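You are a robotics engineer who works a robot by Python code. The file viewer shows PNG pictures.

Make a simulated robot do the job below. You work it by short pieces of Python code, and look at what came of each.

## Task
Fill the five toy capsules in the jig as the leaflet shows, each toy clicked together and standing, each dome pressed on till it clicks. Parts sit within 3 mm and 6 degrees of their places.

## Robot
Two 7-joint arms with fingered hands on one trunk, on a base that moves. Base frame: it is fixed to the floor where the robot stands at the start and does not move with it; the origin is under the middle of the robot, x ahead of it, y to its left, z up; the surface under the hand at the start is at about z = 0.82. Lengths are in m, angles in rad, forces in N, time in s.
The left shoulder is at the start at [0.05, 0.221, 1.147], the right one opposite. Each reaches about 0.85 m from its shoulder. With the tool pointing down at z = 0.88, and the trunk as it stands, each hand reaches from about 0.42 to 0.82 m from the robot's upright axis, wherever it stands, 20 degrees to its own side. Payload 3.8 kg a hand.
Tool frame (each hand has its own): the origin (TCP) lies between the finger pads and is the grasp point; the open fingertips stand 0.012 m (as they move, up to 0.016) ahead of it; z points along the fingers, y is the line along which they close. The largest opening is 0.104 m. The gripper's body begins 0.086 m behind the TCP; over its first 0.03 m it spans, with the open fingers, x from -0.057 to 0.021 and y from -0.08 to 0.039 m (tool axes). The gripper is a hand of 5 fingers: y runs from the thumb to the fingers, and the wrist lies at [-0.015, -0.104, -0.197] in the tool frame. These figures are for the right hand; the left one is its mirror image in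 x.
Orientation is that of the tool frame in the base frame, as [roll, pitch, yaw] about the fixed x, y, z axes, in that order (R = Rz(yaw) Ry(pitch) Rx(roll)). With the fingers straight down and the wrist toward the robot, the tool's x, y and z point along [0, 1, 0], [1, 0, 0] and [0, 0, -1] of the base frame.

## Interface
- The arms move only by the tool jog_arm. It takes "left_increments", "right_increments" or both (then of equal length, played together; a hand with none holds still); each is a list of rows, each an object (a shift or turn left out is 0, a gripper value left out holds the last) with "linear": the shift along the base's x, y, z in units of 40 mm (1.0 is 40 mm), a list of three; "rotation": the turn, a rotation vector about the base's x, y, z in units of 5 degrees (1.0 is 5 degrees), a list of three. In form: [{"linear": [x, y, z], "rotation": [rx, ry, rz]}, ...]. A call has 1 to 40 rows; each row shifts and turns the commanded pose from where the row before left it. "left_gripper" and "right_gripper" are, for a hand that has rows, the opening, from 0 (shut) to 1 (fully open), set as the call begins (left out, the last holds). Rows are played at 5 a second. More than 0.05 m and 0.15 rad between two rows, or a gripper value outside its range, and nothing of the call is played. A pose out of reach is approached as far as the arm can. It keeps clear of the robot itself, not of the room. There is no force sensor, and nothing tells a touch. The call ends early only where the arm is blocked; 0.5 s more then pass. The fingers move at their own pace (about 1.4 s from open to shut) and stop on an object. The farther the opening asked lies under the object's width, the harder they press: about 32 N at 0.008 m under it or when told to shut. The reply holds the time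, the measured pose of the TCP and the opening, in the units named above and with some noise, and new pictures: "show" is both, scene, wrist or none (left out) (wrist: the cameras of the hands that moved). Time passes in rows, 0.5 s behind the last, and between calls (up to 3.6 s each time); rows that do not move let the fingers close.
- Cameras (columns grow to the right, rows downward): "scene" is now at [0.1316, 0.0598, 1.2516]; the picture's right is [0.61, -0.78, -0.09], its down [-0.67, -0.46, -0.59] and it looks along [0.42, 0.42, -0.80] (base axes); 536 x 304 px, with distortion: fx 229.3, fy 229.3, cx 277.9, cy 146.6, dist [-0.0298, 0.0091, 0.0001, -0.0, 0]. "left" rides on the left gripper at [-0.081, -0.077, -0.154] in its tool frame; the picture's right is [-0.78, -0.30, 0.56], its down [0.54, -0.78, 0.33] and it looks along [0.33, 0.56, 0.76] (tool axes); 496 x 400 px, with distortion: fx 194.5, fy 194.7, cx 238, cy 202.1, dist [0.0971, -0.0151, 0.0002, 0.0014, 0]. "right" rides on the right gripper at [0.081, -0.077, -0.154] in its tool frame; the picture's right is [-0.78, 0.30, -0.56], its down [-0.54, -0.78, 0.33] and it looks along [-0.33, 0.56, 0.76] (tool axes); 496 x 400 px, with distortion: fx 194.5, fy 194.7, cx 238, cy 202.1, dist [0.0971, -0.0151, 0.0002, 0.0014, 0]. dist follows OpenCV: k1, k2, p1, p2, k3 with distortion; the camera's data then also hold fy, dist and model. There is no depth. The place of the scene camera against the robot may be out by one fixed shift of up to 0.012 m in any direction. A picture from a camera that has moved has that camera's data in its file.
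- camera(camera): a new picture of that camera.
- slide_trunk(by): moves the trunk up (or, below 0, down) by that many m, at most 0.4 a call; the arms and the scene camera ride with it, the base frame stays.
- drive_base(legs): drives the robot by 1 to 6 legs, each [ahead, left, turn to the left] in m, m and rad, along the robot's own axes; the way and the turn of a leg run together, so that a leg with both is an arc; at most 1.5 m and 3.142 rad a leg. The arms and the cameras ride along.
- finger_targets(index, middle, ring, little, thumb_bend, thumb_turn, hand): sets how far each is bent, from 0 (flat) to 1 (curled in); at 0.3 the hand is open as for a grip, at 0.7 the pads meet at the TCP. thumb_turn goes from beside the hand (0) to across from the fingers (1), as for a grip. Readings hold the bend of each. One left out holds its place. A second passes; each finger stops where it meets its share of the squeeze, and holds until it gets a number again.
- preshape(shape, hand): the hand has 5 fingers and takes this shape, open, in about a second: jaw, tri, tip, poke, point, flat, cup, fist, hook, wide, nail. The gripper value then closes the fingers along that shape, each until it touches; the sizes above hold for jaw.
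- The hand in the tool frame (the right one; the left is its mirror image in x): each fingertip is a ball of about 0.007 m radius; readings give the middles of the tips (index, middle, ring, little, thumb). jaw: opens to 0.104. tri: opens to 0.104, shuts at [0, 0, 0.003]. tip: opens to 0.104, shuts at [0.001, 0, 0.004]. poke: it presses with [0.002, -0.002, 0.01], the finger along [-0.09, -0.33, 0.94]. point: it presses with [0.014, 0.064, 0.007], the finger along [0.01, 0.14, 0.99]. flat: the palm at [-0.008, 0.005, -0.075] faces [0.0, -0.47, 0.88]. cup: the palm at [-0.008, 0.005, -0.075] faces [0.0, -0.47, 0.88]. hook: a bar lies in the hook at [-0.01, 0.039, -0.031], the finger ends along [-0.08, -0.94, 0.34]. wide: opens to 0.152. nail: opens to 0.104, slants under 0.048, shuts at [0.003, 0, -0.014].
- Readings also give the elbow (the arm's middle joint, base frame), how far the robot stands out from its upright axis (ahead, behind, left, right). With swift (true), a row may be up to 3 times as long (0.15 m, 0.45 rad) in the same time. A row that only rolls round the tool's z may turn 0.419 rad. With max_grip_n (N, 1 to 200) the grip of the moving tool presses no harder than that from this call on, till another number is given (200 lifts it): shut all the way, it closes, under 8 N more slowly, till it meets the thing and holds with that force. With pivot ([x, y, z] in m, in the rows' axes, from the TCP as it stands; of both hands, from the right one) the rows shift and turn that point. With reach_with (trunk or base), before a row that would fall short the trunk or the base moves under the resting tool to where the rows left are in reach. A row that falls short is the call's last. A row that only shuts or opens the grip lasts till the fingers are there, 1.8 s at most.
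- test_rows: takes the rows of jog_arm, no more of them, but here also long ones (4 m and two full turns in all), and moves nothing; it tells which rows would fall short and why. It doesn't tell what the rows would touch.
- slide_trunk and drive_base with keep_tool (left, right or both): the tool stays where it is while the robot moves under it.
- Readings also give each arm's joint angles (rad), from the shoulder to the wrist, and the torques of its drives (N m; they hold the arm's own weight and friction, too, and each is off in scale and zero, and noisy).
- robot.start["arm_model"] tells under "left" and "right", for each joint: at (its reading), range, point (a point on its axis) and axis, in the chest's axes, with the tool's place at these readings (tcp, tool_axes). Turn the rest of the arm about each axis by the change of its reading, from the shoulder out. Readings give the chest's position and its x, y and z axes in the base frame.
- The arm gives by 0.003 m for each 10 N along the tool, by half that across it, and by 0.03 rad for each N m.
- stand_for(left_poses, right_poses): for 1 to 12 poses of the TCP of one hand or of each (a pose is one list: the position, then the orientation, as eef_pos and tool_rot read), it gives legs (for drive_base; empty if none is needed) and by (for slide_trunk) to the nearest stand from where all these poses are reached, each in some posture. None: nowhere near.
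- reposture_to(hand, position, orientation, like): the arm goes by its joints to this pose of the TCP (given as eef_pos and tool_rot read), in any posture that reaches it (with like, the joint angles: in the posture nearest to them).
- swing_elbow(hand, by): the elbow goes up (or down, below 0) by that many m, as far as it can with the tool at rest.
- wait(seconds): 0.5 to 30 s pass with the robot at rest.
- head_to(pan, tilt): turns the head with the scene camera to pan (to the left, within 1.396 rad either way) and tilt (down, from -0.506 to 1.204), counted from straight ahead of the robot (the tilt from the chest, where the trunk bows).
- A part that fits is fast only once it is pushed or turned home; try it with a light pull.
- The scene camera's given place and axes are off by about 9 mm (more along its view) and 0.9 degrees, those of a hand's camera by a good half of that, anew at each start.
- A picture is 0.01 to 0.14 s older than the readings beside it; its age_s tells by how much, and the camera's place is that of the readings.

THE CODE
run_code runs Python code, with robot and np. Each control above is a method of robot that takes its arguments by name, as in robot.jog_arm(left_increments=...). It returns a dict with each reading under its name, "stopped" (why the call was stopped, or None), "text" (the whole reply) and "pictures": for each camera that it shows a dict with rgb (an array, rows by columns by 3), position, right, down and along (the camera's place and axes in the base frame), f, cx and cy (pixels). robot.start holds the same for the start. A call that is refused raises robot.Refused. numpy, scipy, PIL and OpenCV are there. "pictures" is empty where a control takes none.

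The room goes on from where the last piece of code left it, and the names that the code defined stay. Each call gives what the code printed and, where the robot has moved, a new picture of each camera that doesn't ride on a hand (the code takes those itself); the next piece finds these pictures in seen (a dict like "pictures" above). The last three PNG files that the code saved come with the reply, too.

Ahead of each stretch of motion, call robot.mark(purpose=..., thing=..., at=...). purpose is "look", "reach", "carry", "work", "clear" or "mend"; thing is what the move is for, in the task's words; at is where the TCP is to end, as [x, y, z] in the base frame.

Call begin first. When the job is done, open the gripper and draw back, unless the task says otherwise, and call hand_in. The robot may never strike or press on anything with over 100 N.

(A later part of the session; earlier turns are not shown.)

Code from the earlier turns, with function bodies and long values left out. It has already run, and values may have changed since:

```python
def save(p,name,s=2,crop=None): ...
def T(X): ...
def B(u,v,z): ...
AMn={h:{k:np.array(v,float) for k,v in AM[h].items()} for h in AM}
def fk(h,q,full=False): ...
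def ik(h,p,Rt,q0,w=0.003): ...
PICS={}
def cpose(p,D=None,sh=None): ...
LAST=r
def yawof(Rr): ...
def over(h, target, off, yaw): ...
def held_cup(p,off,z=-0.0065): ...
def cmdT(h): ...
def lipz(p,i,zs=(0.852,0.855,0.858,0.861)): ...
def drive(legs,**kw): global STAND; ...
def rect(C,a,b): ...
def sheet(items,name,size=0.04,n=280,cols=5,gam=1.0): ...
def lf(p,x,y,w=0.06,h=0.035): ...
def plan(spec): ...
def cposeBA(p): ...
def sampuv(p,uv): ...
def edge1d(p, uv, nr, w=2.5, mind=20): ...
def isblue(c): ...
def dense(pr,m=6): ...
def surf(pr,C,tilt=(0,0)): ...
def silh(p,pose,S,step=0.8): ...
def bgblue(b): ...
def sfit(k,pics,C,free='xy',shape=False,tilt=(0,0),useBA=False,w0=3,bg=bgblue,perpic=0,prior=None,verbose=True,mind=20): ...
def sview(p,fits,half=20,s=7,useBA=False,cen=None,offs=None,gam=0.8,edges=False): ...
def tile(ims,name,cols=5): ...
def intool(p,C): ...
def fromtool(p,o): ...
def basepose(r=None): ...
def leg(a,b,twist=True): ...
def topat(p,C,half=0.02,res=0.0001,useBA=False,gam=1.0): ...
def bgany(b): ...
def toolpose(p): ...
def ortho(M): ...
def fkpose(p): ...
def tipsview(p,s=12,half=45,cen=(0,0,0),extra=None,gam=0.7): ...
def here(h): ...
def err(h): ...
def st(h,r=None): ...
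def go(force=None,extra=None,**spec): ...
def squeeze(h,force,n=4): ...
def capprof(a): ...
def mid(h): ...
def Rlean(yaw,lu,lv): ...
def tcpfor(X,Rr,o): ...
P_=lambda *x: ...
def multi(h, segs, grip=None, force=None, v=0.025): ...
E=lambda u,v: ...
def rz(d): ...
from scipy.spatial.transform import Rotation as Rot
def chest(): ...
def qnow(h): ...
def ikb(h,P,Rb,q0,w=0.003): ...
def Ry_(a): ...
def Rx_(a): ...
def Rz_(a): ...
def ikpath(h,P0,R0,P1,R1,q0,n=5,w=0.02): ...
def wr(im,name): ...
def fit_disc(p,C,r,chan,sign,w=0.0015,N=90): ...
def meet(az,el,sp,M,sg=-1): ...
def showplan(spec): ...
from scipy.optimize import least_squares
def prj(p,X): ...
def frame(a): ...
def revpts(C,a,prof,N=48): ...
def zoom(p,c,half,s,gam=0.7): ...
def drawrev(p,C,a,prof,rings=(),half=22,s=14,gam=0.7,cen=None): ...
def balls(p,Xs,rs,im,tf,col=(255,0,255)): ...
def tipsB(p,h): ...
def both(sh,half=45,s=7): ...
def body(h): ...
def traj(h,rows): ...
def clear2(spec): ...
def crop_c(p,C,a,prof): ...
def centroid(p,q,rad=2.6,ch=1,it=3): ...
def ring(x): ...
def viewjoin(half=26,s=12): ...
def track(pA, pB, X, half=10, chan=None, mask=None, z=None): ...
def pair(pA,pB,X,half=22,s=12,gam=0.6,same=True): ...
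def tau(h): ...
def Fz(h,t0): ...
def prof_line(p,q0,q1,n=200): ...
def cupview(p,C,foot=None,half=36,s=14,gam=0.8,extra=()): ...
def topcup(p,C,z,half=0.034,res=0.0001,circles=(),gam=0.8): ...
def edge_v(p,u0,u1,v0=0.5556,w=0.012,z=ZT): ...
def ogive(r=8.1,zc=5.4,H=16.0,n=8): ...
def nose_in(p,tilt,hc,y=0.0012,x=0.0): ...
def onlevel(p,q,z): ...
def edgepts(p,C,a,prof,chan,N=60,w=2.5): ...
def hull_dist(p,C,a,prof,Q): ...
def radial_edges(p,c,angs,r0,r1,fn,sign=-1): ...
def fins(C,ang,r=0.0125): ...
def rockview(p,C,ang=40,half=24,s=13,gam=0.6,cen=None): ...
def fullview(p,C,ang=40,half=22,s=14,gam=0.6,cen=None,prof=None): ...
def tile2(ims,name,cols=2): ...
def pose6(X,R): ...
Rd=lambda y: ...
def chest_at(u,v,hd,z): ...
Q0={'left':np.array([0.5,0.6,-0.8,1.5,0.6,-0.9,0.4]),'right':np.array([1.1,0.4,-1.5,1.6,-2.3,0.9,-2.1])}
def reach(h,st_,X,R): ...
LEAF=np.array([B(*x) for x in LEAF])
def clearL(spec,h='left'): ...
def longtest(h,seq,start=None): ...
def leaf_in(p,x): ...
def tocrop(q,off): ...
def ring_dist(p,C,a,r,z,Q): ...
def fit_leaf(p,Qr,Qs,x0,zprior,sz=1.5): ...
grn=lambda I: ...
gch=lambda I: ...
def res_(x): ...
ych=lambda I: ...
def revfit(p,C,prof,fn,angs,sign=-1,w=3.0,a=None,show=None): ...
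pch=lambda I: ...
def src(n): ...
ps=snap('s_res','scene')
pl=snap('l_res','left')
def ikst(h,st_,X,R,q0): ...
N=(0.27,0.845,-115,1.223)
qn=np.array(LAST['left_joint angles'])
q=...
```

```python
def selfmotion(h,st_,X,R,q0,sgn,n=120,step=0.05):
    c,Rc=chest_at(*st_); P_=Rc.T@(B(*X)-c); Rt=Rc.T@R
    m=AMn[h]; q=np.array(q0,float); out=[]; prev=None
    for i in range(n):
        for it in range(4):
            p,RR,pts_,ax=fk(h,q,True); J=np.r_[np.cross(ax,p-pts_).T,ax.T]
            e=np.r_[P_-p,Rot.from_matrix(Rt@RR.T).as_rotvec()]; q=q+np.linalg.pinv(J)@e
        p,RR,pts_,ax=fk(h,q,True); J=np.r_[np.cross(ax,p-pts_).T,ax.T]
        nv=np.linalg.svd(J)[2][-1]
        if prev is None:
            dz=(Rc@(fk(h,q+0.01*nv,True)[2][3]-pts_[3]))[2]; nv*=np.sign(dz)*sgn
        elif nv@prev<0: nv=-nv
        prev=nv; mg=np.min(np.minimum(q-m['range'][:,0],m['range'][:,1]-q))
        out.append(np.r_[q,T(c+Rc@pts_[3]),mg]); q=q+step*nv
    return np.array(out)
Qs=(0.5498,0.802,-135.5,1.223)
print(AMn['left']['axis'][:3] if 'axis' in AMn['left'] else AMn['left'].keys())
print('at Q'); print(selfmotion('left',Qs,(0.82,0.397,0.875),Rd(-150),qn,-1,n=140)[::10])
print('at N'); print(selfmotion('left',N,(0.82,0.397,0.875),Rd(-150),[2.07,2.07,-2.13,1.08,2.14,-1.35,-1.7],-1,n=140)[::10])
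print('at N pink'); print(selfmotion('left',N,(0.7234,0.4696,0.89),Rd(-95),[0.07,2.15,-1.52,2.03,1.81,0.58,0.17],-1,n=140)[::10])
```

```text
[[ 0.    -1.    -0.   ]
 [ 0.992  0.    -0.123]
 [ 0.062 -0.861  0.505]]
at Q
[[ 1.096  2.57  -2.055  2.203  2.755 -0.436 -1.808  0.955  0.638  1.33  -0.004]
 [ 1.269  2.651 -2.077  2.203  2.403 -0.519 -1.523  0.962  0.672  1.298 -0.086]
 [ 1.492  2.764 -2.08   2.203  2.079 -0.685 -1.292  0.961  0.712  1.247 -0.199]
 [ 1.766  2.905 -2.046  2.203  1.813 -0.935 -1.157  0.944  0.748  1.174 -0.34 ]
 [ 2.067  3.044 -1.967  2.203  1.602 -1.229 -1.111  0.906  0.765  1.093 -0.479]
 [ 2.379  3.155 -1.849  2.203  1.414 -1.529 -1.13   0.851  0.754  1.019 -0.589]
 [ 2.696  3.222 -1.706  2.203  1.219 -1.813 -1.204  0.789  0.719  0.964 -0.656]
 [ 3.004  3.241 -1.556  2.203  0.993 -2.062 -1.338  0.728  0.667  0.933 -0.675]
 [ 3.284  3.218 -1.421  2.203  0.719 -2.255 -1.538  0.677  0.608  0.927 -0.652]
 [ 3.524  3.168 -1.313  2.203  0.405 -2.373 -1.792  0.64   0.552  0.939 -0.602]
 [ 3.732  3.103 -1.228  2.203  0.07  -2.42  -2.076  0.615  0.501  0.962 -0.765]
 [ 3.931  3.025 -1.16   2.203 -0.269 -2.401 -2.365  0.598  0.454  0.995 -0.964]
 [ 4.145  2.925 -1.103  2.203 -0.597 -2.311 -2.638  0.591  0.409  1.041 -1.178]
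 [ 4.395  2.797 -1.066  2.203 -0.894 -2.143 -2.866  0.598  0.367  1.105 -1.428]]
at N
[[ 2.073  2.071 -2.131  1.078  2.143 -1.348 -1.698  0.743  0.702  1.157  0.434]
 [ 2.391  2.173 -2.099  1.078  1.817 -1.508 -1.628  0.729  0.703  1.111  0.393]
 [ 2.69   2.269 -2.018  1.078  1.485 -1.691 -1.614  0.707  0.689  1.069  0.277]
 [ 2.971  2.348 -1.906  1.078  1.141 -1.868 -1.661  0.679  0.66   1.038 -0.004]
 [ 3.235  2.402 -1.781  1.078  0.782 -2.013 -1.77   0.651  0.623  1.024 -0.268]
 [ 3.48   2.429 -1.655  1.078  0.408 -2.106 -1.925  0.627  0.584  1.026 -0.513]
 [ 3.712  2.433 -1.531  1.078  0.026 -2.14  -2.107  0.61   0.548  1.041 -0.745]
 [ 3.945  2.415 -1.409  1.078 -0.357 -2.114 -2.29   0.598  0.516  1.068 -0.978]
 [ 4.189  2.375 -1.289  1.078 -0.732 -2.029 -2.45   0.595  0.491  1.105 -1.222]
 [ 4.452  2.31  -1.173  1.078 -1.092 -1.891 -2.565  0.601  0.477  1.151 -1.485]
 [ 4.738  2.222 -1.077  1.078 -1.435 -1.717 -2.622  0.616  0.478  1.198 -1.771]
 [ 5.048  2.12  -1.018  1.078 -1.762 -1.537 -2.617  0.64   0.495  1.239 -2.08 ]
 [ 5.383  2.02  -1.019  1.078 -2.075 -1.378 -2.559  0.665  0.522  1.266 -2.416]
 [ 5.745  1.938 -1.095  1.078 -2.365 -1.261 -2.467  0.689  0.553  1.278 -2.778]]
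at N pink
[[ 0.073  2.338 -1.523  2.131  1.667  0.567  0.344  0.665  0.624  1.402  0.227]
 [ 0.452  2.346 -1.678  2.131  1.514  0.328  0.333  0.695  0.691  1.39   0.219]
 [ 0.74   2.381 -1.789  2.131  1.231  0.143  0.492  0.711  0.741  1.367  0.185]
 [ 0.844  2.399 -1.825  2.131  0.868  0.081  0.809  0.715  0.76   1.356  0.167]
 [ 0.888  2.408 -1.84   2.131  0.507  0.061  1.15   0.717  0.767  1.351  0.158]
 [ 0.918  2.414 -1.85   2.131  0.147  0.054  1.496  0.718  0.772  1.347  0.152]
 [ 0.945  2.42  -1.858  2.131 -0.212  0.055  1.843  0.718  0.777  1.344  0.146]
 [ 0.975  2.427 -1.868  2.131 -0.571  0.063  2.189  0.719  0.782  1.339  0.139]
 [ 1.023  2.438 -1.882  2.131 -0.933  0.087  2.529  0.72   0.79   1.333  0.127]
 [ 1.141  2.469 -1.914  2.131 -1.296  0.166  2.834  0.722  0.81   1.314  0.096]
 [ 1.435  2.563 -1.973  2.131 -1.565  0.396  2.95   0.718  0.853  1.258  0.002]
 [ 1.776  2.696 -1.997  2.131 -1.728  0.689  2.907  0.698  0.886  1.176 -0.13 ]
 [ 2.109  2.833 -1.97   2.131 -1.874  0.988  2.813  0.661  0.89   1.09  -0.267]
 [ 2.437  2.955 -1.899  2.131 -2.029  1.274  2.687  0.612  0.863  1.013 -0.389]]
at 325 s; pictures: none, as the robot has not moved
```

```python
def jpath(h,st_,qa,qb,n=11,show=True):
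    c,Rc=chest_at(*st_); A,ra=body(h); out=[]
    for t in np.linspace(0,1,n):
        q=np.array(qa)*(1-t)+np.array(qb)*t; p,Rt,pts_,ax=fk(h,q,True); p=c+Rc@p; Rt=Rc@Rt
        W_=p+A@Rt.T; lf=(np.linalg.norm(W_[:,None]-LEAF[None],axis=2)-ra[:,None]).min()
        out.append(np.r_[T(p),(W_[:,2]-ra).min(),lf,np.degrees(np.arccos(-Rt[2,2])),T(c+Rc@pts_[3])])
    return np.array(out)
good=selfmotion('left',N,(0.7234,0.4696,0.92),Rd(-95),[-0.53,0.08,1.21,2.03,0.98,-1.28,-0.62],+1,n=100)
print(good[::8])
qa1=ikst('left',N,(0.82,0.397,0.93),Rd(-150),[2.07,2.07,-2.13,1.08,2.14,-1.35,-1.7])[0]
for gi in (8,24,40):
    qb=good[gi,:7]
    print('end',qb); print(jpath('left',N,qa1,qb)); print(jpath('left',N,qn,qb))
```

```text
[[-0.564  0.181  1.337  2.171  1.069 -1.462 -0.471  0.6    0.838  0.99   0.343]
 [-0.832  0.251  1.282  2.171  1.207 -1.239 -0.366  0.638  0.874  1.044  0.32 ]
 [-1.103  0.334  1.247  2.171  1.334 -1.003 -0.285  0.671  0.893  1.11   0.049]
 [-1.378  0.422  1.237  2.171  1.459 -0.762 -0.23   0.695  0.891  1.181 -0.226]
 [-1.654  0.506  1.252  2.171  1.601 -0.526 -0.214  0.709  0.871  1.25  -0.502]
 [-1.911  0.574  1.289  2.171  1.797 -0.319 -0.279  0.713  0.84   1.306 -0.759]
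 [-2.084  0.613  1.325  2.171  2.067 -0.193 -0.466  0.711  0.814  1.338 -0.932]
 [-2.174  0.631  1.346  2.171  2.358 -0.137 -0.716  0.708  0.799  1.353 -1.022]
 [-2.229  0.641  1.36   2.171  2.65  -0.113 -0.983  0.706  0.79   1.361 -1.077]
 [-2.271  0.648  1.371  2.171  2.94  -0.102 -1.254  0.704  0.782  1.367 -1.119]
 [-2.309  0.653  1.381  2.171  3.23  -0.1   -1.527  0.703  0.776  1.372 -1.157]
 [-2.348  0.659  1.392  2.171  3.52  -0.107 -1.8    0.701  0.769  1.377 -1.196]
 [-2.398  0.666  1.406  2.171  3.81  -0.125 -2.069  0.698  0.76   1.383 -1.246]]
end [-0.832  0.251  1.282  2.171  1.207 -1.239 -0.366]
code217:7: RuntimeWarning: invalid value encountered in arccos
  out.append(np.r_[T(p),(W_[:,2]-ra).min(),lf,np.degrees(np.arccos(-Rt[2,2])),T(c+Rc@pts_[3])])
[[ 0.82   0.396  0.93   0.916  0.127    nan  0.748  0.712  1.182]
 [ 0.772  0.319  0.996  0.979  0.019 10.254  0.744  0.663  1.221]
 [ 0.676  0.26   1.02   1.001 -0.022 15.552  0.727  0.61   1.233]
 [ 0.562  0.235  1.011  0.992  0.055 15.55   0.704  0.566  1.215]
 [ 0.459  0.242  0.992  0.975  0.135 11.101  0.682  0.54   1.175]
 [ 0.387  0.264  0.976  0.961  0.175  5.503  0.664  0.54   1.121]
 [ 0.361  0.286  0.964  0.949  0.158  8.555  0.653  0.569  1.066]
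 [ 0.388  0.301  0.949  0.931  0.111 14.454  0.649  0.624  1.022]
 [ 0.467  0.324  0.925  0.908  0.078 16.358  0.649  0.7    0.999]
 [ 0.587  0.376  0.905  0.89   0.033 11.837  0.647  0.788  1.005]
 [ 0.723  0.47   0.92   0.906  0.144    nan  0.638  0.874  1.044]]
[[ 0.666  0.56   0.874  0.86   0.212  0.416  0.708  0.83   1.33 ]
 [ 0.615  0.504  0.888  0.872  0.153  4.148  0.724  0.748  1.34 ]
 [ 0.533  0.474  0.887  0.871  0.139  5.197  0.728  0.672  1.322]
 [ 0.44   0.466  0.887  0.873  0.147  4.409  0.722  0.614  1.282]
 [ 0.354  0.468  0.9    0.886  0.19   6.259  0.713  0.581  1.225]
 [ 0.293  0.46   0.927  0.91   0.223 12.155  0.704  0.576  1.163]
 [ 0.273  0.432  0.956  0.938  0.223 18.262  0.695  0.598  1.103]
 [ 0.309  0.389  0.971  0.951  0.187 21.61   0.687  0.646  1.055]
 [ 0.405  0.356  0.96   0.94   0.137 20.035  0.678  0.714  1.027]
 [ 0.554  0.374  0.931  0.915  0.06  12.643  0.663  0.793  1.022]
 [ 0.723  0.47   0.92   0.906  0.144    nan  0.638  0.874  1.044]]
end [-1.378  0.422  1.237  2.171  1.459 -0.762 -0.23 ]
[[ 0.82   0.396  0.93   0.916  0.127    nan  0.748  0.712  1.182]
 [ 0.782  0.326  0.985  0.967  0.034 10.587  0.745  0.667  1.225]
 [ 0.692  0.27   0.99   0.972 -0.036 15.231  0.73   0.617  1.237]
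 [ 0.581  0.25   0.959  0.941  0.014 13.721  0.711  0.576  1.218]
 [ 0.479  0.268  0.918  0.901  0.082  7.458  0.695  0.557  1.177]
 [ 0.407  0.303  0.885  0.872  0.106  5.147  0.687  0.567  1.126]
 [ 0.38   0.336  0.867  0.852  0.092 13.762  0.687  0.607  1.08 ]
 [ 0.406  0.359  0.854  0.838  0.076 20.263  0.695  0.671  1.056]
 [ 0.485  0.382  0.847  0.832  0.063 20.96   0.704  0.75   1.063]
 [ 0.601  0.419  0.862  0.848  0.068 14.149  0.706  0.829  1.106]
 [ 0.723  0.47   0.92   0.906  0.144    nan  0.695  0.891  1.181]]
[[ 0.666  0.56   0.874  0.86   0.212  0.416  0.708  0.83   1.33 ]
 [ 0.632  0.513  0.883  0.867  0.159  6.772  0.72   0.745  1.35 ]
 [ 0.559  0.489  0.871  0.854  0.141  9.443  0.721  0.668  1.337]
 [ 0.469  0.49   0.855  0.84   0.144 10.525  0.717  0.61   1.297]
 [ 0.381  0.504  0.852  0.838  0.17  13.565  0.713  0.581  1.24 ]
 [ 0.316  0.509  0.864  0.847  0.193 19.287  0.712  0.584  1.18 ]
 [ 0.29   0.492  0.88   0.862  0.194 24.998  0.716  0.618  1.13 ]
 [ 0.318  0.455  0.887  0.868  0.17  27.685  0.72   0.676  1.099]
 [ 0.408  0.422  0.88   0.862  0.14  25.009  0.722  0.748  1.097]
 [ 0.553  0.422  0.878  0.864  0.077 15.761  0.716  0.824  1.125]
 [ 0.723  0.47   0.92   0.906  0.144    nan  0.695  0.891  1.181]]
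end [-1.911  0.574  1.289  2.171  1.797 -0.319 -0.279]
[[ 0.82   0.396  0.93   0.916  0.127    nan  0.748  0.712  1.182]
 [ 0.79   0.33   0.979  0.961  0.045 10.775  0.746  0.671  1.23 ]
 [ 0.704  0.276  0.972  0.953 -0.038 14.725  0.732  0.623  1.244]
 [ 0.596  0.263  0.925  0.907 -0.007 12.082  0.715  0.584  1.225]
 [ 0.498  0.291  0.868  0.852  0.043  6.794  0.704  0.569  1.184]
 [ 0.431  0.338  0.827  0.813  0.051 11.506  0.703  0.586  1.139]
 [ 0.412  0.38   0.804  0.79   0.062 20.343  0.712  0.632  1.107]
 [ 0.446  0.409  0.795  0.781  0.077 25.262  0.726  0.697  1.105]
 [ 0.528  0.432  0.803  0.79   0.074 23.343  0.737  0.765  1.14 ]
 [ 0.633  0.456  0.842  0.828  0.115 14.243  0.735  0.818  1.211]
 [ 0.723  0.47   0.92   0.906  0.144    nan  0.713  0.84   1.306]]
[[ 0.666  0.56   0.874  0.86   0.212  0.416  0.708  0.83   1.33 ]
 [ 0.648  0.519  0.881  0.864  0.163  8.95   0.715  0.742  1.359]
 [ 0.583  0.497  0.861  0.843  0.143 12.434  0.713  0.661  1.35 ]
 [ 0.495  0.505  0.833  0.816  0.15  14.02   0.709  0.602  1.31 ]
 [ 0.408  0.53   0.817  0.803  0.17  18.314  0.708  0.575  1.253]
 [ 0.343  0.546  0.819  0.804  0.192 25.454  0.714  0.584  1.197]
 [ 0.318  0.536  0.827  0.811  0.198 31.784  0.726  0.623  1.157]
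 [ 0.35   0.505  0.827  0.812  0.19  33.784  0.738  0.682  1.146]
 [ 0.443  0.475  0.826  0.812  0.141 29.208  0.745  0.748  1.169]
 [ 0.58   0.464  0.847  0.833  0.112 17.569  0.739  0.805  1.226]
 [ 0.723  0.47   0.92   0.906  0.144    nan  0.713  0.84   1.306]]
at 325 s; pictures: none, as the robot has not moved
```

```python
lg_=[(p['r']['time_s'],k,p) for k,p in PICS.items() if 'r' in p and p['cam']=='left' and p['r']['time_s']>262]
for t,k,p in sorted(lg_,key=lambda x:x[0]):
    t_,R_t=toolpose(p); print(t,k,T(t_).round(3),'yaw %.0f'%np.degrees(yawof(R_t)),p['r']['left_joint angles'],basepose(p['r']).round(2),p['r']['chest position'][2],p['r']['left_grip_width'])
```

```text
286.3 pg [0.534 0.314 0.858] yaw -125 [1.679, 1.625, -2.238, 2.363, 0.363, -0.99, 1.344] [   0.55    0.8  -135.5 ] 1.2243 0.0107
288.1 ph [0.533 0.317 0.853] yaw -125 [1.669, 1.609, -2.246, 2.354, 0.342, -0.986, 1.37] [   0.55    0.8  -135.5 ] 1.2243 0.0107
290.2 pi [0.531 0.316 0.852] yaw -125 [1.665, 1.606, -2.248, 2.353, 0.339, -0.984, 1.374] [   0.55    0.8  -135.5 ] 1.2243 0.0246
291.7 pj [0.532 0.316 0.872] yaw -125 [1.682, 1.724, -2.192, 2.381, 0.45, -0.883, 1.274] [   0.55    0.8  -135.5 ] 1.2243 0.0255
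295.7 pk [0.533 0.317 0.862] yaw -126 [1.662, 1.705, -2.215, 2.36, 0.391, -0.855, 1.323] [   0.55    0.8  -135.5 ] 1.2239 0.0025
296.9 pm [0.535 0.317 0.859] yaw -126 [1.658, 1.7, -2.218, 2.356, 0.382, -0.857, 1.332] [   0.55    0.8  -135.5 ] 1.2238 0.0035
299.8 po [0.534 0.317 0.862] yaw -125 [1.658, 1.71, -2.203, 2.365, 0.41, -0.864, 1.309] [   0.55    0.8  -135.5 ] 1.2247 0.0282
302.1 pp [0.534 0.318 0.852] yaw -125 [1.644, 1.681, -2.222, 2.344, 0.372, -0.85, 1.354] [   0.55    0.8  -135.5 ] 1.2247 0.0128
303.2 pq [0.533 0.316 0.86 ] yaw -126 [1.648, 1.702, -2.201, 2.358, 0.4, -0.859, 1.321] [   0.55    0.8  -135.5 ] 1.2247 0.0103
307.0 p1 [0.349 0.203 0.871] yaw -135 [1.649, 1.028, -2.012, 1.665, 0.929, -0.693, 1.031] [   0.55    0.8  -135.5 ] 1.2226 0.0102
308.4 p2 [0.35  0.203 0.865] yaw -135 [1.634, 1.021, -2.011, 1.655, 0.913, -0.682, 1.045] [   0.55    0.8  -135.5 ] 1.2226 0.0102
310.6 p4 [0.351 0.201 0.868] yaw -135 [1.637, 1.025, -2.009, 1.66, 0.916, -0.686, 1.04] [   0.55    0.8  -135.5 ] 1.2226 0.0269
312.2 p5 [0.359 0.203 0.908] yaw -135 [1.705, 1.094, -1.976, 1.735, 0.993, -0.761, 0.958] [   0.55    0.8  -135.5 ] 1.2226 0.0238
314.0 pl [0.451 0.22  0.865] yaw -135 [1.641, 1.37, -2.044, 1.927, 0.808, -0.661, 0.984] [   0.55    0.8  -135.5 ] 1.2244 0.0304
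315.3 pa0 [0.451 0.222 0.837] yaw -135 [1.567, 1.323, -2.049, 1.88, 0.716, -0.611, 1.075] [   0.55    0.8  -135.5 ] 1.2244 0.0304
316.1 pa [0.451 0.222 0.832] yaw -135 [1.559, 1.314, -2.049, 1.868, 0.712, -0.604, 1.08] [   0.55    0.8  -135.5 ] 1.2243 0.0304
317.4 pb [0.451 0.222 0.832] yaw -135 [1.56, 1.316, -2.049, 1.869, 0.712, -0.604, 1.08] [   0.55    0.8  -135.5 ] 1.2244 0.015
319.1 pc [0.464 0.26  0.842] yaw -135 [1.539, 1.412, -2.032, 2.039, 0.611, -0.681, 1.148] [   0.55    0.8  -135.5 ] 1.2244 0.0145
321.3 pd [0.488 0.334 0.849] yaw -140 [1.477, 1.552, -2.035, 2.293, 0.456, -0.737, 1.18] [   0.55    0.8  -135.5 ] 1.2244 0.0145
324.8 pf [0.819 0.398 0.875] yaw -150 [1.089, 2.56, -2.051, 2.197, 2.754, -0.436, -1.803] [   0.55    0.8  -135.5 ] 1.2233 0.0138
324.8 pf2 [0.819 0.398 0.875] yaw -150 [1.089, 2.56, -2.051, 2.197, 2.754, -0.436, -1.803] [   0.55    0.8  -135.5 ] 1.2233 0.0138
324.8 l_res [0.819 0.398 0.875] yaw -150 [1.089, 2.56, -2.051, 2.197, 2.754, -0.436, -1.803] [   0.55    0.8  -135.5 ] 1.2233 0.0138
at 325 s; pictures: none, as the robot has not moved
```

```python
def simarm(h,q0,seq,wts=None,k0=0.0,n=30):
    # seq: list of (stand(u,v,hd,z), X(T), R); first entry is the start
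    m=AMn[h]; lo,hi=m['range'][:,0],m['range'][:,1]; mid=(lo+hi)/2; hw=(hi-lo)/2
    q=np.array(q0,float); out=[]; wts=np.ones(7) if wts is None else np.array(wts,float)
    for (sa,Xa,Ra),(sb,Xb,Rb) in zip(seq[:-1],seq[1:]):
        rv=Rot.from_matrix(Rb@Ra.T).as_rotvec()
        for t in np.linspace(0,1,n+1)[1:]:
            s_=np.array(sa)*(1-t)+np.array(sb)*t; X=np.array(Xa)*(1-t)+np.array(Xb)*t; R=Rot.from_rotvec(rv*t).as_matrix()@Ra
            c,Rc=chest_at(*s_); P_=Rc.T@(B(*X)-c); Rt=Rc.T@R
            for it in range(5):
                p,RR,pts_,ax=fk(h,q,True); J=np.r_[np.cross(ax,p-pts_).T,0.3*ax.T]
                e=np.r_[P_-p,0.3*Rot.from_matrix(Rt@RR.T).as_rotvec()]
                w=wts.copy(); w[(q>hi-0.01)|(q<lo+0.01)]*=1.0
                Jw=J*w; Ji=(w[:,None]*Jw.T)@np.linalg.inv(Jw@Jw.T+1e-6*np.eye(6)); dq=Ji@e
                if it==0 and k0: dq+=(np.eye(7)-Ji@J)@(-k0*((q-mid)/hw)**5)
                qq=q+dq; bad=(qq>hi)|(qq<lo)
                if bad.any():
                    w[bad]=1e-3; Jw=J*w; dq=(w[:,None]*Jw.T)@np.linalg.solve(Jw@Jw.T+1e-6*np.eye(6),e)
                q=np.clip(q+dq,lo,hi)
            p,RR,pts_,ax=fk(h,q,True)
            out.append(np.r_[q,np.linalg.norm(P_-p)*1000,T(c+Rc@pts_[3])])
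    return np.array(out)
def pp_(k):
    t_,R_t=toolpose(PICS[k]); return (Qs,T(t_),R_t)
for a,b in [('p5','pl'),('pc','pd'),('pq','p1'),('pd','pf')]:
    for k0 in (0,0.01):
        o=simarm('left',PICS[a]['r']['left_joint angles'],[pp_(a),pp_(b)],k0=k0)
        print(a,b,k0,o[-1,:8].round(2),PICS[b]['r']['left_joint angles'])
print(o[::3])
```

```text
p5 pl 0 [ 1.65  1.37 -2.04  1.93  0.82 -0.66  0.98  0.  ] [1.641, 1.37, -2.044, 1.927, 0.808, -0.661, 0.984]
p5 pl 0.01 [ 1.61  1.38 -2.    1.93  0.82 -0.67  0.97  0.  ] [1.641, 1.37, -2.044, 1.927, 0.808, -0.661, 0.984]
pc pd 0 [ 1.51  1.56 -2.06  2.29  0.46 -0.74  1.17  0.  ] [1.477, 1.552, -2.035, 2.293, 0.456, -0.737, 1.18]
pc pd 0.01 [ 1.47  1.56 -2.01  2.29  0.46 -0.74  1.17  0.  ] [1.477, 1.552, -2.035, 2.293, 0.456, -0.737, 1.18]
pq p1 0 [ 1.72  1.01 -2.1   1.66  0.94 -0.67  1.07  0.  ] [1.649, 1.028, -2.012, 1.665, 0.929, -0.693, 1.031]
pq p1 0.01 [ 1.67  1.02 -2.04  1.66  0.93 -0.69  1.04  0.  ] [1.649, 1.028, -2.012, 1.665, 0.929, -0.693, 1.031]
pd pf 0 [ 0.64  2.4  -1.93  2.21  0.59  0.47  0.51  0.  ] [1.089, 2.56, -2.051, 2.197, 2.754, -0.436, -1.803]
pd pf 0.01 [ 0.65  2.41 -1.93  2.21  0.57  0.47  0.52  0.  ] [1.089, 2.56, -2.051, 2.197, 2.754, -0.436, -1.803]
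[[ 1.475  1.604 -2.034  2.315  0.461 -0.718  1.144  0.     0.878  0.404  1.204]
 [ 1.448  1.745 -2.037  2.367  0.468 -0.65   1.041  0.     0.907  0.434  1.212]
 [ 1.399  1.885 -2.023  2.405  0.498 -0.566  0.923  0.     0.931  0.465  1.224]
 [ 1.322  2.014 -1.99   2.428  0.549 -0.464  0.799  0.     0.947  0.496  1.241]
 [ 1.212  2.125 -1.943  2.436  0.611 -0.341  0.684  0.     0.955  0.522  1.265]
 [ 1.074  2.214 -1.89   2.429  0.666 -0.196  0.596  0.     0.954  0.538  1.295]
 [ 0.928  2.284 -1.851  2.406  0.688 -0.037  0.549  0.     0.945  0.546  1.326]
 [ 0.808  2.338 -1.843  2.368  0.672  0.118  0.536  0.     0.935  0.548  1.351]
 [ 0.726  2.376 -1.864  2.317  0.638  0.26   0.532  0.     0.926  0.55   1.367]
 [ 0.672  2.4   -1.901  2.254  0.599  0.389  0.528  0.     0.92   0.55   1.378]]
at 325 s; pictures: none, as the robot has not moved
```

```python
def lean(yaw,ang):
    # left hand leaning toward its camera side by ang (deg)
    return Rd(yaw)@Ry_(ang)
print(T(lean(-90,50)[:,2]))
cone=(0.82,0.397,0.875)
for Nn in [(0.27,0.845,-115,1.223),(0.27,0.85,-100,1.223),(0.27,0.85,-90,1.223)]:
    seq=[(Qs,cone,Rd(-150)),(Nn,cone,Rd(-150)),(Nn,(0.7234,0.4696,0.88),Rd(-95)),(Nn,(0.7234,0.4696,0.833),Rd(-95)),(Nn,(0.7234,0.4696,0.87),Rd(-95)),(Nn,(0.80,0.47,0.835),lean(-120,50)),(Nn,(0.80,0.47,0.835),Rd(-110)),(Nn,(0.82,0.397,0.85),Rd(-110)),(Nn,(0.6,0.40,0.9),Rd(-110)),(Nn,(0.42,0.33,0.9),Rd(-110)),(Nn,(0.351,0.127,0.87),Rd(-100))]
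    o=simarm('left',qn,seq,k0=0.01)
    print(Nn); print(o[14::15].round(2))
```

```text
[ 0.766 -0.    -0.643]
(0.27, 0.845, -115, 1.223)
[[ 1.21  2.34 -1.96  1.75  2.72 -0.78 -1.82  0.    0.86  0.68  1.29]
 [ 1.38  1.91 -1.99  1.08  2.73 -1.16 -1.93  0.    0.75  0.67  1.23]
 [ 1.25  2.24 -1.92  1.67  2.68 -0.62 -1.49  0.    0.74  0.76  1.27]
 [ 0.99  2.4  -1.89  2.12  2.71 -0.04 -1.11  0.    0.72  0.78  1.33]
 [ 1.06  2.35 -1.97  2.08  2.64 -0.01 -1.07  0.    0.73  0.77  1.31]
 [ 1.13  2.3  -2.06  2.03  2.57  0.01 -1.04  0.    0.74  0.77  1.29]
 [ 1.07  2.34 -1.99  2.07  2.55 -0.01 -0.99  0.    0.73  0.77  1.31]
 [ 1.02  2.38 -1.93  2.1   2.52 -0.03 -0.93  0.    0.73  0.78  1.32]
 [ 0.97  2.31 -2.04  2.13  2.29  0.38 -1.14  0.    0.73  0.76  1.32]
 [ 0.98  2.13 -2.26  2.03  2.1   0.82 -1.37  0.    0.74  0.72  1.29]
 [ 0.98  2.24 -2.09  1.93  1.64  0.32 -0.58  0.    0.74  0.74  1.31]
 [ 0.41  2.06 -1.79  1.65  0.98  0.64  0.68  0.    0.72  0.65  1.32]
 [ 0.34  2.02 -1.68  1.56  0.9   0.63  0.82  0.    0.72  0.63  1.32]
 [ 0.26  1.98 -1.55  1.44  0.81  0.64  0.98  0.    0.72  0.62  1.31]
 [ 0.39  2.17 -1.47  1.9   0.91  0.32  0.82  0.    0.71  0.65  1.36]
 [ 0.78  2.21 -1.51  2.24  0.95 -0.13  0.72  0.    0.73  0.7   1.34]
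 [ 1.    1.98 -1.49  2.29  0.79 -0.5   0.93  0.    0.74  0.67  1.28]
 [ 1.06  1.66 -1.41  2.24  0.73 -0.78  1.06  0.    0.72  0.6   1.22]
 [ 1.11  1.32 -1.36  1.84  0.82 -0.86  0.97  0.    0.67  0.53  1.17]
 [ 1.19  0.97 -1.35  1.33  0.89 -0.86  0.83  0.    0.59  0.47  1.14]]
(0.27, 0.85, -100, 1.223)
[[ 1.14  2.16 -1.83  1.75  2.68 -0.75 -1.74  0.    0.88  0.69  1.28]
 [ 1.21  1.53 -1.65  0.98  2.57 -1.19 -1.78  0.    0.76  0.7   1.2 ]
 [ 1.13  1.88 -1.65  1.62  2.46 -0.61 -1.24  0.    0.77  0.79  1.25]
 [ 0.33  2.13 -1.2   2.08  2.23  0.08 -0.4   0.    0.74  0.76  1.35]
 [ 0.26  2.06 -1.18  2.04  2.22  0.13 -0.4   0.    0.75  0.74  1.33]
 [ 0.2   2.   -1.16  1.99  2.22  0.17 -0.41  0.    0.75  0.73  1.32]
 [ 0.23  2.05 -1.17  2.03  2.2   0.14 -0.37  0.    0.75  0.74  1.33]
 [ 0.28  2.1  -1.18  2.06  2.17  0.11 -0.34  0.    0.75  0.75  1.34]
 [-0.19  2.15 -0.98  2.1   2.39  0.61 -0.83  0.    0.73  0.69  1.35]
 [-0.35  1.98 -0.94  2.02  2.36  0.97 -1.29  0.    0.75  0.68  1.3 ]
 [-0.21  2.08 -1.02  1.92  1.99  0.53 -0.57  0.    0.74  0.69  1.33]
 [-0.45  2.11 -0.89  1.64  1.16  0.62  0.68  0.    0.73  0.66  1.32]
 [-0.55  2.11 -0.77  1.52  1.07  0.63  0.84  0.    0.72  0.64  1.32]
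 [-0.68  2.12 -0.64  1.39  0.99  0.65  0.99  0.    0.72  0.63  1.3 ]
 [-0.36  2.21 -0.67  1.82  1.14  0.33  0.79  0.    0.71  0.65  1.36]
 [ 0.16  1.96 -0.72  2.12  1.09 -0.24  0.67  0.    0.75  0.72  1.31]
 [ 0.19  1.49 -0.47  2.13  0.93 -0.75  0.64  0.    0.76  0.7   1.19]
 [ 0.47  1.02 -0.59  2.03  0.72 -1.13  0.58  0.    0.7   0.65  1.08]
 [ 0.75  0.69 -0.7   1.58  0.62 -1.15  0.48  0.    0.62  0.59  1.05]
 [ 1.04  0.34 -0.76  0.91  0.56 -0.99  0.37  0.    0.52  0.53  1.08]]
(0.27, 0.85, -90, 1.223)
[[  1.08   2.05  -1.72   1.74   2.64  -0.74  -1.67   0.     0.89   0.69   1.28]
 [  1.21   1.24  -1.46   0.82   2.36  -1.27  -1.7    0.     0.76   0.71   1.17]
 [  1.14   1.62  -1.5    1.54   2.23  -0.69  -1.06   0.     0.78   0.81   1.21]
 [  0.98   1.82  -1.45   2.01   1.26  -0.39   0.31   0.     0.78   0.85   1.25]
 [  0.96   1.77  -1.49   1.97   1.18  -0.35   0.38   0.     0.78   0.84   1.24]
 [  0.95   1.72  -1.53   1.93   1.08  -0.3    0.46   0.     0.78   0.83   1.23]
 [  0.95   1.76  -1.49   1.96   1.16  -0.34   0.4    0.     0.78   0.84   1.24]
 [  0.96   1.8   -1.45   1.99   1.23  -0.37   0.34   0.     0.78   0.85   1.25]
 [  1.11   1.79  -1.71   2.04   0.24  -0.4    0.81   0.     0.78   0.85   1.24]
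 [  1.21   1.74  -2.     1.98  -0.62  -0.56   1.16   0.     0.78   0.84   1.22]
 [  0.82   1.77  -1.5    1.86   0.3   -0.14   0.69   0.     0.78   0.84   1.24]
 [ -0.58   2.07  -0.48   1.58   0.76   0.44   0.98   0.     0.75   0.72   1.31]
 [ -0.75   2.13  -0.34   1.45   0.74   0.5    1.1    0.     0.74   0.69   1.3 ]
 [ -0.9    2.19  -0.23   1.29   0.73   0.57   1.21   0.     0.73   0.67   1.29]
 [ -0.62   2.23  -0.25   1.72   0.77   0.24   1.15   0.     0.73   0.69   1.34]
 [ -0.53   2.21  -0.08   2.01   0.8   -0.1    1.16   0.     0.73   0.7    1.34]
 [ -0.81   2.29   0.31   1.99   0.82  -0.31   1.28   0.     0.7    0.65   1.33]
 [ -0.99   2.52   0.55   1.88   0.89  -0.41   1.4    0.     0.65   0.59   1.32]
 [ -1.15   2.57   0.74   1.59   1.13  -0.44   1.15  44.77   0.63   0.57   1.29]
 [ -1.15   2.57   0.77   1.49   1.14  -0.41   1.19 132.11   0.63   0.57   1.29]]
at 325 s; pictures: none, as the robot has not moved
```

```python
im,tf=zoom(ps,(290,262),60,12,0.7)
wr(im,'a.png')
bp=basepose()
for z in (0.0,0.1,0.2,0.3):
    o=[]
    for q in [(238,286),(246,277),(255,273),(266,272),(280,277),(295,285),(310,294),(325,303)]:
        X=T(np.array(onlevel(ps,np.array([q],float),z)).reshape(-1,3)[0]); d=X[:2]-bp[:2]
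        o.append((round(float(np.hypot(*d)),3),round(float(np.degrees(np.arctan2(d[1],d[0]))-bp[2]))))
    print(z,o)
print('leg foot',T(np.array(onlevel(ps,np.array([[313.,265.]]),0.0)).reshape(-1,3)[0]))
for N_ in [(0.27,0.85,-100),(0.30,0.85,-100),(0.30,0.85,-105),(0.24,0.845,-100)]:
  for zc in (1.22,1.15):
    print(N_,zc)
    for nm,X,ys in [('h3',(0.351,0.127,0.867),(-60,-90,-120)),('h4',(0.352,0.052,0.867),(-60,-75,-90)),('d5',(0.80,0.179,0.835),(-45,-60,-90)),('strp',(0.5,0.506,0.835),(-90,-120,-150)),('d4',(0.355,0.502,0.835),(-90,-120,-150))]:
        print('  ',nm,[reach('left',N_+(zc,),X,Rd(y)) for y in ys])
```

```text
Traceback (most recent call last):
  File "code221", line 8, in <module>
    X=T(np.array(onlevel(ps,np.array([q],float),z)).reshape(-1,3)[0]); d=X[:2]-bp[:2]
                 ~~~~~~~^^^^^^^^^^^^^^^^^^^^^^^^^^
  File "code147", line 5, in onlevel
    s=least_squares(lambda x:prj(p,B(x[0],x[1],z))[0]-q,T(toolpose(p)[0])[:2]); return B(s.x[0],s.x[1],z)
                                                          ~~~~~~~~^^^
  File "code54", line 7, in toolpose
    m,Rmm=MOUNT[p['cam']];Rr=p['R0']@Rmm.T;return p['p0']-Rr@m,Rr
          ~~~~~^^^^^^^^^^
KeyError: 'scene'
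at 325 s; pictures: a.png
```

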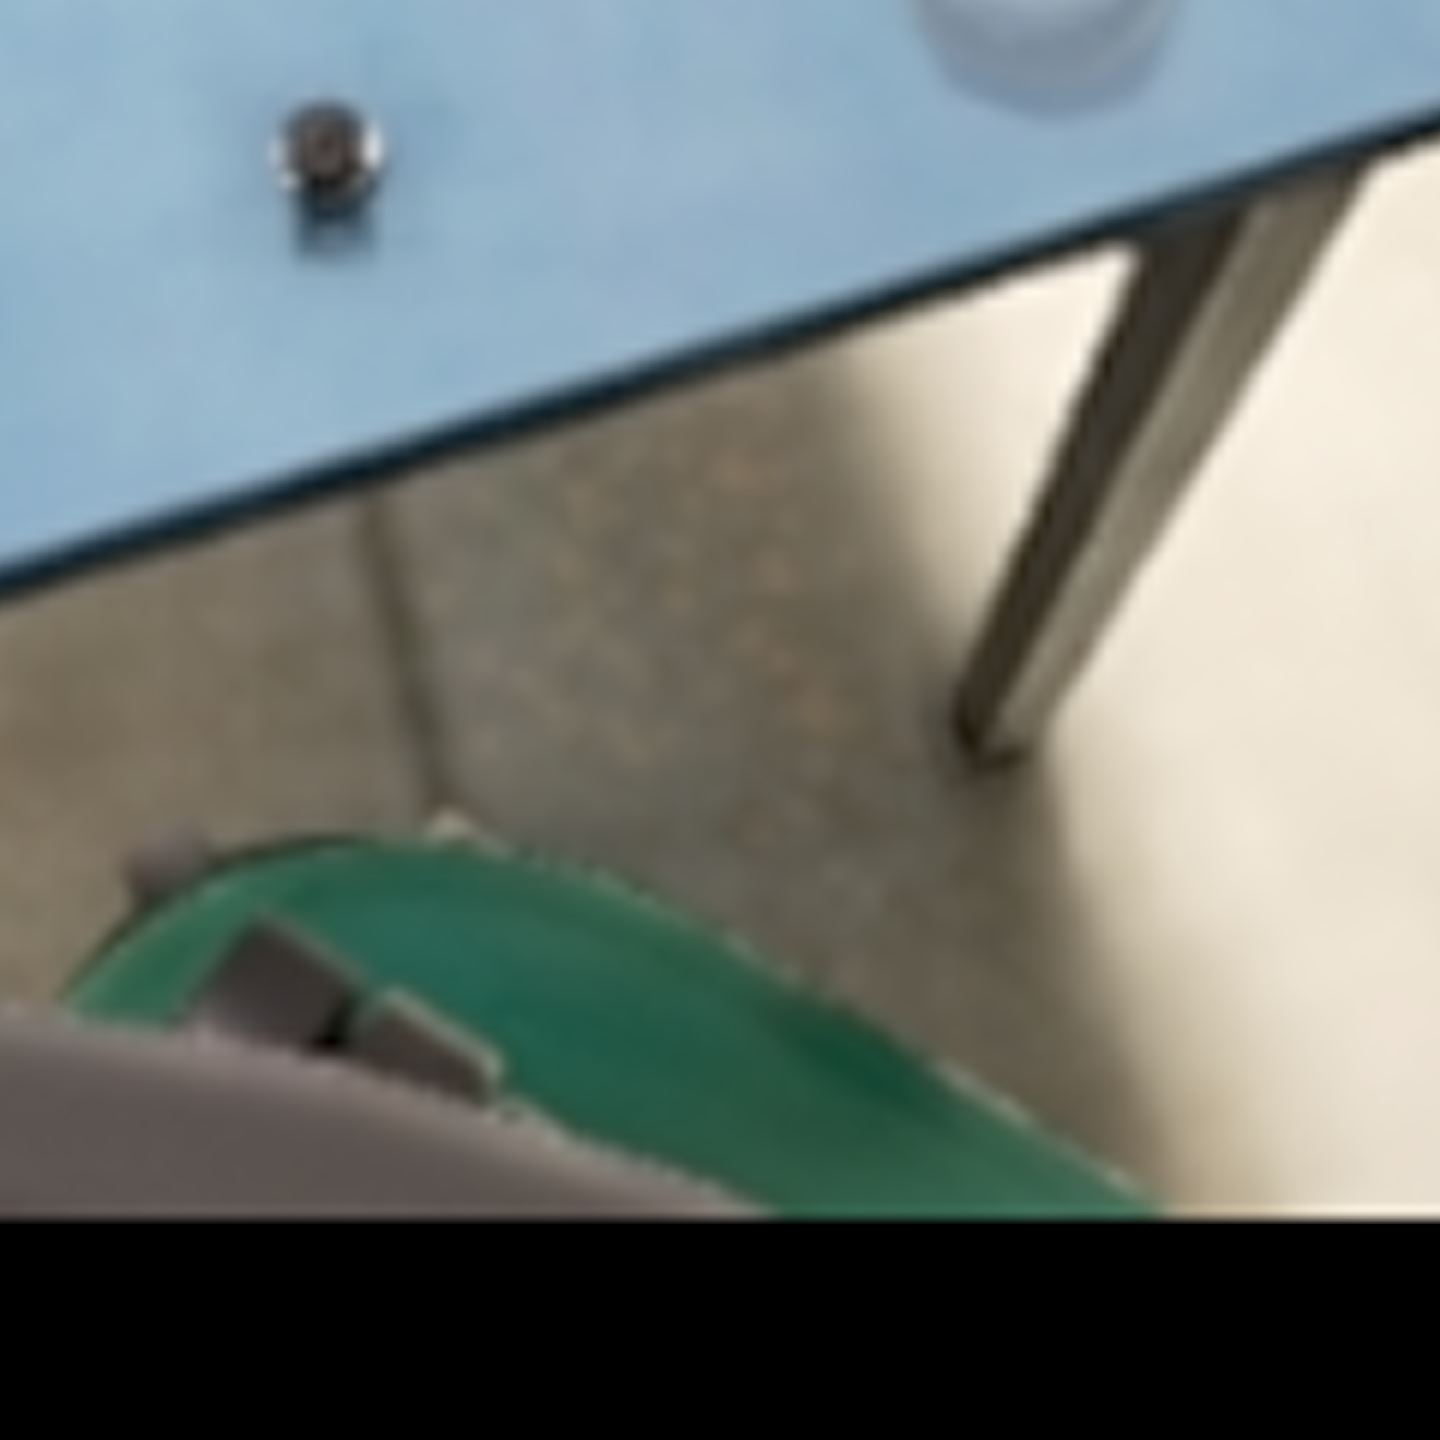

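```python
def onlev(p,q,z):
    o,Rr=cpose(p); g=o+Rr[:,2]*(z-o[2])/Rr[2,2] if Rr[2,2]<-0.1 else o
    s=least_squares(lambda x:prj(p,B(x[0],x[1],z))[0]-np.array(q,float),T(g)[:2]); return np.r_[s.x,z]
bp=basepose()
outl=[(235,285),(243,271),(252,272),(261,271.5),(268,270),(280,275),(295,283),(310,292),(326,303)]
for z in (0.0,0.1,0.2,0.3):
    o=[]
    for q in outl:
        X=onlev(ps,q,z); d=X[:2]-bp[:2]
        o.append((round(float(np.hypot(*d)),3),round(float(np.degrees(np.arctan2(d[1],d[0]))-bp[2]))))
    print(z,o)
print('leg foot',onlev(ps,(312,266),0.0),onlev(ps,(316,264),0.0),onlev(ps,(310,262),0.0))
for N_ in [(0.27,0.85,-100),(0.30,0.85,-105)]:
  for zc in (1.22,1.15):
    print(N_,zc)
    for nm,X,ys in [('h3',(0.351,0.127,0.867),(-60,-90,-120)),('h4',(0.352,0.052,0.867),(-60,-75,-90)),('d5',(0.80,0.179,0.835),(-45,-60,-90)),('strp',(0.5,0.506,0.835),(-90,-120,-150)),('d4',(0.355,0.502,0.835),(-90,-120,-150))]:
        print('  ',nm,[reach('left',N_+(zc,),X,Rd(y)) for y in ys])
```

```text
0.0 [(0.367, 71), (0.397, 61), (0.369, 55), (0.352, 48), (0.349, 42), (0.316, 32), (0.284, 17), (0.271, 1), (0.279, -17)]
0.1 [(0.346, 70), (0.374, 60), (0.349, 55), (0.334, 48), (0.331, 42), (0.301, 32), (0.272, 18), (0.259, 1), (0.265, -16)]
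0.2 [(0.324, 69), (0.351, 59), (0.329, 54), (0.316, 47), (0.313, 41), (0.286, 32), (0.259, 18), (0.247, 2), (0.251, -15)]
0.3 [(0.303, 67), (0.329, 58), (0.309, 53), (0.298, 46), (0.296, 41), (0.271, 31), (0.247, 18), (0.235, 3), (0.237, -13)]
leg foot [0.305 0.504 0.   ] [0.282 0.502 0.   ] [0.308 0.483 0.   ]
(0.27, 0.85, -100) 1.22
   h3 [(0.0, 0.62, 0.72), (0.0, 0.79, 0.92), (0.0, 0.74, 0.8)]
   h4 [(41.3, 0.14, 0.19), (30.9, 0.14, 0.19), (26.6, 0.14, 0.19)]
   d5 [(0.0, 0.61, 0.66), (0.0, 0.62, 0.67), (3.1, 0.16, 0.22)]
   strp [(2.2, 0.0, 2.49), (0.1, 0.08, 2.41), (0.0, 0.24, 2.25)]
   d4 [(0.1, 0.08, 2.41), (0.1, 0.07, 2.42), (0.0, 0.18, 2.32)]
(0.27, 0.85, -100) 1.15
   h3 [(0.0, 0.62, 1.02), (0.1, 0.76, 1.17), (0.0, 0.88, 1.07)]
   h4 [(15.4, 0.14, 0.2), (4.6, 0.16, 0.21), (0.7, 0.23, 0.29)]
   d5 [(0.0, 0.88, 0.99), (0.0, 0.94, 0.99), (0.0, 0.72, 0.77)]
   strp [(57.4, 0.0, 2.49), (26.4, 0.0, 2.49), (0.1, 0.06, 2.43)]
   d4 [(30.5, 0.0, 2.49), (33.3, 0.0, 2.49), (4.3, 0.0, 2.49)]
(0.3, 0.85, -105) 1.22
   h3 [(0.0, 0.71, 0.83), (0.0, 0.86, 1.02), (0.0, 0.86, 0.94)]
   h4 [(32.0, 0.14, 0.19), (20.6, 0.14, 0.2), (15.3, 0.14, 0.2)]
   d5 [(0.0, 0.88, 0.93), (0.0, 0.89, 0.95), (0.0, 0.68, 0.74)]
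   strp [(16.0, 0.0, 2.49), (0.1, 0.02, 2.48), (0.0, 0.16, 2.33)]
   d4 [(0.1, 0.08, 2.42), (0.1, 0.05, 2.44), (0.1, 0.13, 2.36)]
(0.3, 0.85, -105) 1.15
   h3 [(0.0, 0.58, 1.1), (0.0, 0.78, 1.25), (0.0, 0.92, 1.18)]
   h4 [(6.2, 0.15, 0.21), (0.1, 0.43, 0.48), (0.0, 0.55, 0.6)]
   d5 [(0.0, 0.85, 1.18), (0.0, 0.99, 1.18), (0.0, 0.96, 1.02)]
   strp [(74.3, 0.0, 2.49), (45.3, 0.0, 2.49), (5.0, 0.0, 2.49)]
   d4 [(30.4, 0.0, 2.49), (40.1, 0.0, 2.49), (15.0, 0.0, 2.49)]
at 325 s; pictures: none, as the robot has not moved
```

```python
for Nn in [(0.27,0.83,-95,1.223),(0.25,0.83,-97,1.223),(0.24,0.825,-100,1.223)]:
    o=simarm('left',qn,[(Qs,cone,Rd(-150)),(Nn,cone,Rd(-150))],k0=0.01); q1=o[-1,:7]; print(Nn,o[-1].round(2))
    sm=selfmotion('left',Nn,cone,Rd(-150),q1,-1,n=100); print(sm[::10].round(2))
    i=np.argmax(sm[:,9]<1.07); q2=sm[i,:7]
    seq=[(Nn,cone,Rd(-150)),(Nn,(0.7234,0.4696,0.88),Rd(-95)),(Nn,(0.7234,0.4696,0.833),Rd(-95)),(Nn,(0.80,0.47,0.835),lean(-120,50)),(Nn,(0.80,0.47,0.835),Rd(-110)),(Nn,(0.82,0.397,0.85),Rd(-110)),(Nn,(0.6,0.40,0.9),Rd(-110)),(Nn,(0.42,0.33,0.9),Rd(-110)),(Nn,(0.351,0.127,0.867),Rd(-100))]
    o=simarm('left',q2,seq,k0=0.01); print(o[29::30].round(2))
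    print([reach('left',Nn,(0.5,0.506,0.835),Rd(y)) for y in (-90,-120,-150)],[reach('left',Nn,(0.742,0.531,0.835),Rd(y)) for y in (-90,-120,-150)])
```

```text
(0.27, 0.83, -95, 1.223) [ 1.19  1.47 -1.56  1.02  2.48 -1.19 -1.74  0.    0.77  0.7   1.19]
[[ 1.19  1.47 -1.56  1.02  2.48 -1.19 -1.74  0.77  0.7   1.19  0.38]
 [ 0.87  1.47 -1.19  1.02  2.42 -1.21 -1.71  0.77  0.71  1.19  0.45]
 [ 0.56  1.44 -0.81  1.02  2.33 -1.23 -1.68  0.77  0.71  1.18  0.53]
 [ 0.29  1.38 -0.42  1.02  2.19 -1.28 -1.64  0.77  0.72  1.16  0.67]
 [ 0.16  1.25 -0.06  1.02  1.94 -1.39 -1.58  0.76  0.72  1.13  0.62]
 [ 0.19  1.06  0.22  1.02  1.61 -1.55 -1.55  0.74  0.71  1.09  0.45]
 [ 0.31  0.88  0.45  1.02  1.27 -1.73 -1.57  0.71  0.69  1.05  0.28]
 [ 0.45  0.72  0.67  1.02  0.92 -1.88 -1.65  0.68  0.67  1.04  0.13]
 [ 0.61  0.59  0.88  1.02  0.55 -1.99 -1.78  0.66  0.63  1.03  0.02]
 [ 0.78  0.49  1.09  1.02  0.18 -2.05 -1.94  0.63  0.6   1.04 -0.04]]
[[-0.39  0.42  0.8   2.1   0.91 -1.34 -0.38  0.    0.63  0.87  0.98]
 [-0.4   0.37  0.74  2.01  0.87 -1.23 -0.45  0.    0.62  0.87  0.97]
 [-0.69  0.35  0.67  2.04  0.71 -0.5  -1.15  0.    0.62  0.94  1.01]
 [-0.48  0.7   0.78  1.66  1.33 -1.17 -0.84  0.    0.7   0.86  1.03]
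 [-0.21  0.88  0.57  1.41  1.35 -1.16 -0.82  0.    0.72  0.79  1.05]
 [-0.3   0.79  0.39  2.14  0.96 -1.2  -0.11  0.    0.71  0.81  1.03]
 [ 0.3   0.6  -0.3   2.03  0.53 -1.36  0.26  0.    0.64  0.68  0.99]
 [ 0.96  0.14 -0.5   0.9   0.33 -1.05  0.24  0.    0.49  0.54  1.06]]
[(0.9, 0.0, 2.49), (0.1, 0.08, 2.41), (0.0, 0.24, 2.26)] [(0.0, 0.39, 2.11), (0.0, 0.58, 1.91), (0.0, 0.46, 1.71)]
(0.25, 0.83, -97, 1.223) [ 1.22  1.48 -1.64  0.91  2.55 -1.24 -1.81  0.    0.75  0.69  1.2 ]
[[ 1.22  1.48 -1.64  0.91  2.55 -1.24 -1.81  0.75  0.69  1.2   0.31]
 [ 0.9   1.48 -1.26  0.91  2.49 -1.25 -1.79  0.75  0.69  1.19  0.38]
 [ 0.59  1.46 -0.88  0.91  2.41 -1.27 -1.77  0.75  0.7   1.18  0.45]
 [ 0.31  1.42 -0.5   0.91  2.28 -1.31 -1.73  0.75  0.7   1.17  0.58]
 [ 0.14  1.31 -0.12  0.91  2.05 -1.39 -1.67  0.74  0.7   1.14  0.61]
 [ 0.16  1.14  0.18  0.91  1.72 -1.53 -1.62  0.73  0.7   1.11  0.48]
 [ 0.26  0.97  0.43  0.91  1.37 -1.69 -1.63  0.71  0.69  1.07  0.32]
 [ 0.41  0.82  0.65  0.91  1.01 -1.84 -1.69  0.68  0.66  1.05  0.17]
 [ 0.57  0.7   0.87  0.91  0.64 -1.95 -1.8   0.65  0.63  1.05  0.06]
 [ 0.74  0.61  1.08  0.91  0.26 -2.02 -1.94  0.63  0.6   1.05 -0.01]]
[[-0.3   0.34  0.91  2.05  0.89 -1.44 -0.51  0.    0.59  0.84  0.96]
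 [-0.32  0.29  0.86  1.96  0.86 -1.32 -0.58  0.    0.58  0.85  0.96]
 [-0.6   0.24  0.79  1.99  0.89 -0.58 -1.42  0.    0.57  0.92  0.99]
 [-0.38  0.62  0.88  1.59  1.25 -1.3  -0.93  0.    0.66  0.83  1.01]
 [-0.14  0.8   0.69  1.34  1.25 -1.28 -0.92  0.    0.69  0.76  1.03]
 [-0.28  0.62  0.52  2.12  0.94 -1.32 -0.26  0.    0.65  0.81  1.  ]
 [ 0.19  0.53 -0.12  2.06  0.52 -1.4   0.14  0.    0.6   0.7   0.97]
 [ 0.88  0.18 -0.36  1.    0.28 -1.09  0.17  0.    0.48  0.54  1.04]]
[(2.5, 0.0, 2.49), (0.1, 0.09, 2.4), (0.0, 0.25, 2.25)] [(0.0, 0.44, 2.05), (0.0, 0.59, 1.85), (0.0, 0.47, 1.65)]
(0.24, 0.825, -100, 1.223) [ 1.25  1.55 -1.74  0.9   2.63 -1.25 -1.87  0.    0.73  0.68  1.2 ]
[[ 1.25  1.55 -1.74  0.9   2.63 -1.25 -1.87  0.73  0.68  1.2   0.23]
 [ 0.9   1.55 -1.38  0.9   2.62 -1.25 -1.87  0.73  0.68  1.2   0.25]
 [ 0.55  1.55 -1.02  0.9   2.6  -1.25 -1.86  0.73  0.68  1.2   0.26]
 [ 0.21  1.54 -0.65  0.9   2.57 -1.26 -1.85  0.73  0.68  1.2   0.29]
 [-0.11  1.52 -0.28  0.9   2.51 -1.27 -1.83  0.73  0.68  1.19  0.35]
 [-0.22  1.4   0.07  0.9   2.25 -1.35 -1.75  0.73  0.69  1.16  0.61]
 [-0.1   1.22  0.29  0.9   1.89 -1.48 -1.68  0.72  0.7   1.13  0.52]
 [ 0.06  1.06  0.49  0.9   1.53 -1.64 -1.65  0.71  0.69  1.09  0.36]
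 [ 0.24  0.91  0.69  0.9   1.17 -1.8  -1.69  0.68  0.67  1.06  0.21]
 [ 0.43  0.79  0.89  0.9   0.8  -1.93 -1.78  0.66  0.64  1.05  0.08]]
[[-0.29  0.27  1.03  2.04  0.89 -1.49 -0.59  0.    0.57  0.82  0.96]
 [-0.31  0.23  0.98  1.96  0.87 -1.37 -0.66  0.    0.56  0.83  0.96]
 [-0.56  0.13  0.92  1.97  0.99 -0.66 -1.6   0.    0.54  0.9   0.98]
 [-0.38  0.55  1.    1.57  1.23 -1.37 -1.    0.    0.64  0.81  1.  ]
 [-0.18  0.75  0.84  1.33  1.22 -1.34 -0.97  0.    0.67  0.75  1.02]
 [-0.32  0.51  0.66  2.14  0.94 -1.38 -0.35  0.    0.62  0.8   0.98]
 [ 0.09  0.48  0.03  2.12  0.51 -1.43  0.07  0.    0.58  0.7   0.96]
 [ 0.79  0.22 -0.25  1.13  0.25 -1.15  0.14  0.    0.47  0.54  1.02]]
[(9.3, 0.0, 2.49), (0.1, 0.07, 2.42), (0.0, 0.23, 2.27)] [(0.0, 0.46, 2.03), (0.0, 0.56, 1.83), (0.0, 0.42, 1.63)]
at 325 s; pictures: none, as the robot has not moved
```

```python
N1=(0.27,0.835,-95)
lg=leg(basepose(),N1); print(lg)
robot.mark(purpose='mend',thing='pink scoop',at=list(B(0.8195,0.3975,0.875)))
r=drive([lg],keep_tool='left')
print(LAST['left_elbow'],T(np.array(LAST['left_elbow'])),LAST['chest position'])
```

```text
[0.09153515441404539, -0.27273639652086334, 0.7069372106053872]
base T [0.273 0.836 0.   ] heading -95.1 [0.518, 0.361, 0.743, 0.536]
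left T [0.818 0.394 0.876] yaw -150.6 tilt [-0.13  0.32] w 0.0 q [1.136, 1.44, -1.492, 0.974, 2.457, -1.215, -1.733] t 332.0 
right T [0.063 0.378 0.92 ] yaw -82.5 tilt [-0.13 -0.17] w 0.0 q [1.052, 1.073, -1.248, 2.115, -2.409, 1.101, -2.229] t 332.0 
[0.5022, 0.9055, 1.1921] [0.765 0.698 1.192] [-0.0131, 0.8863, 1.2243]
at 332 s; pictures: scene
```

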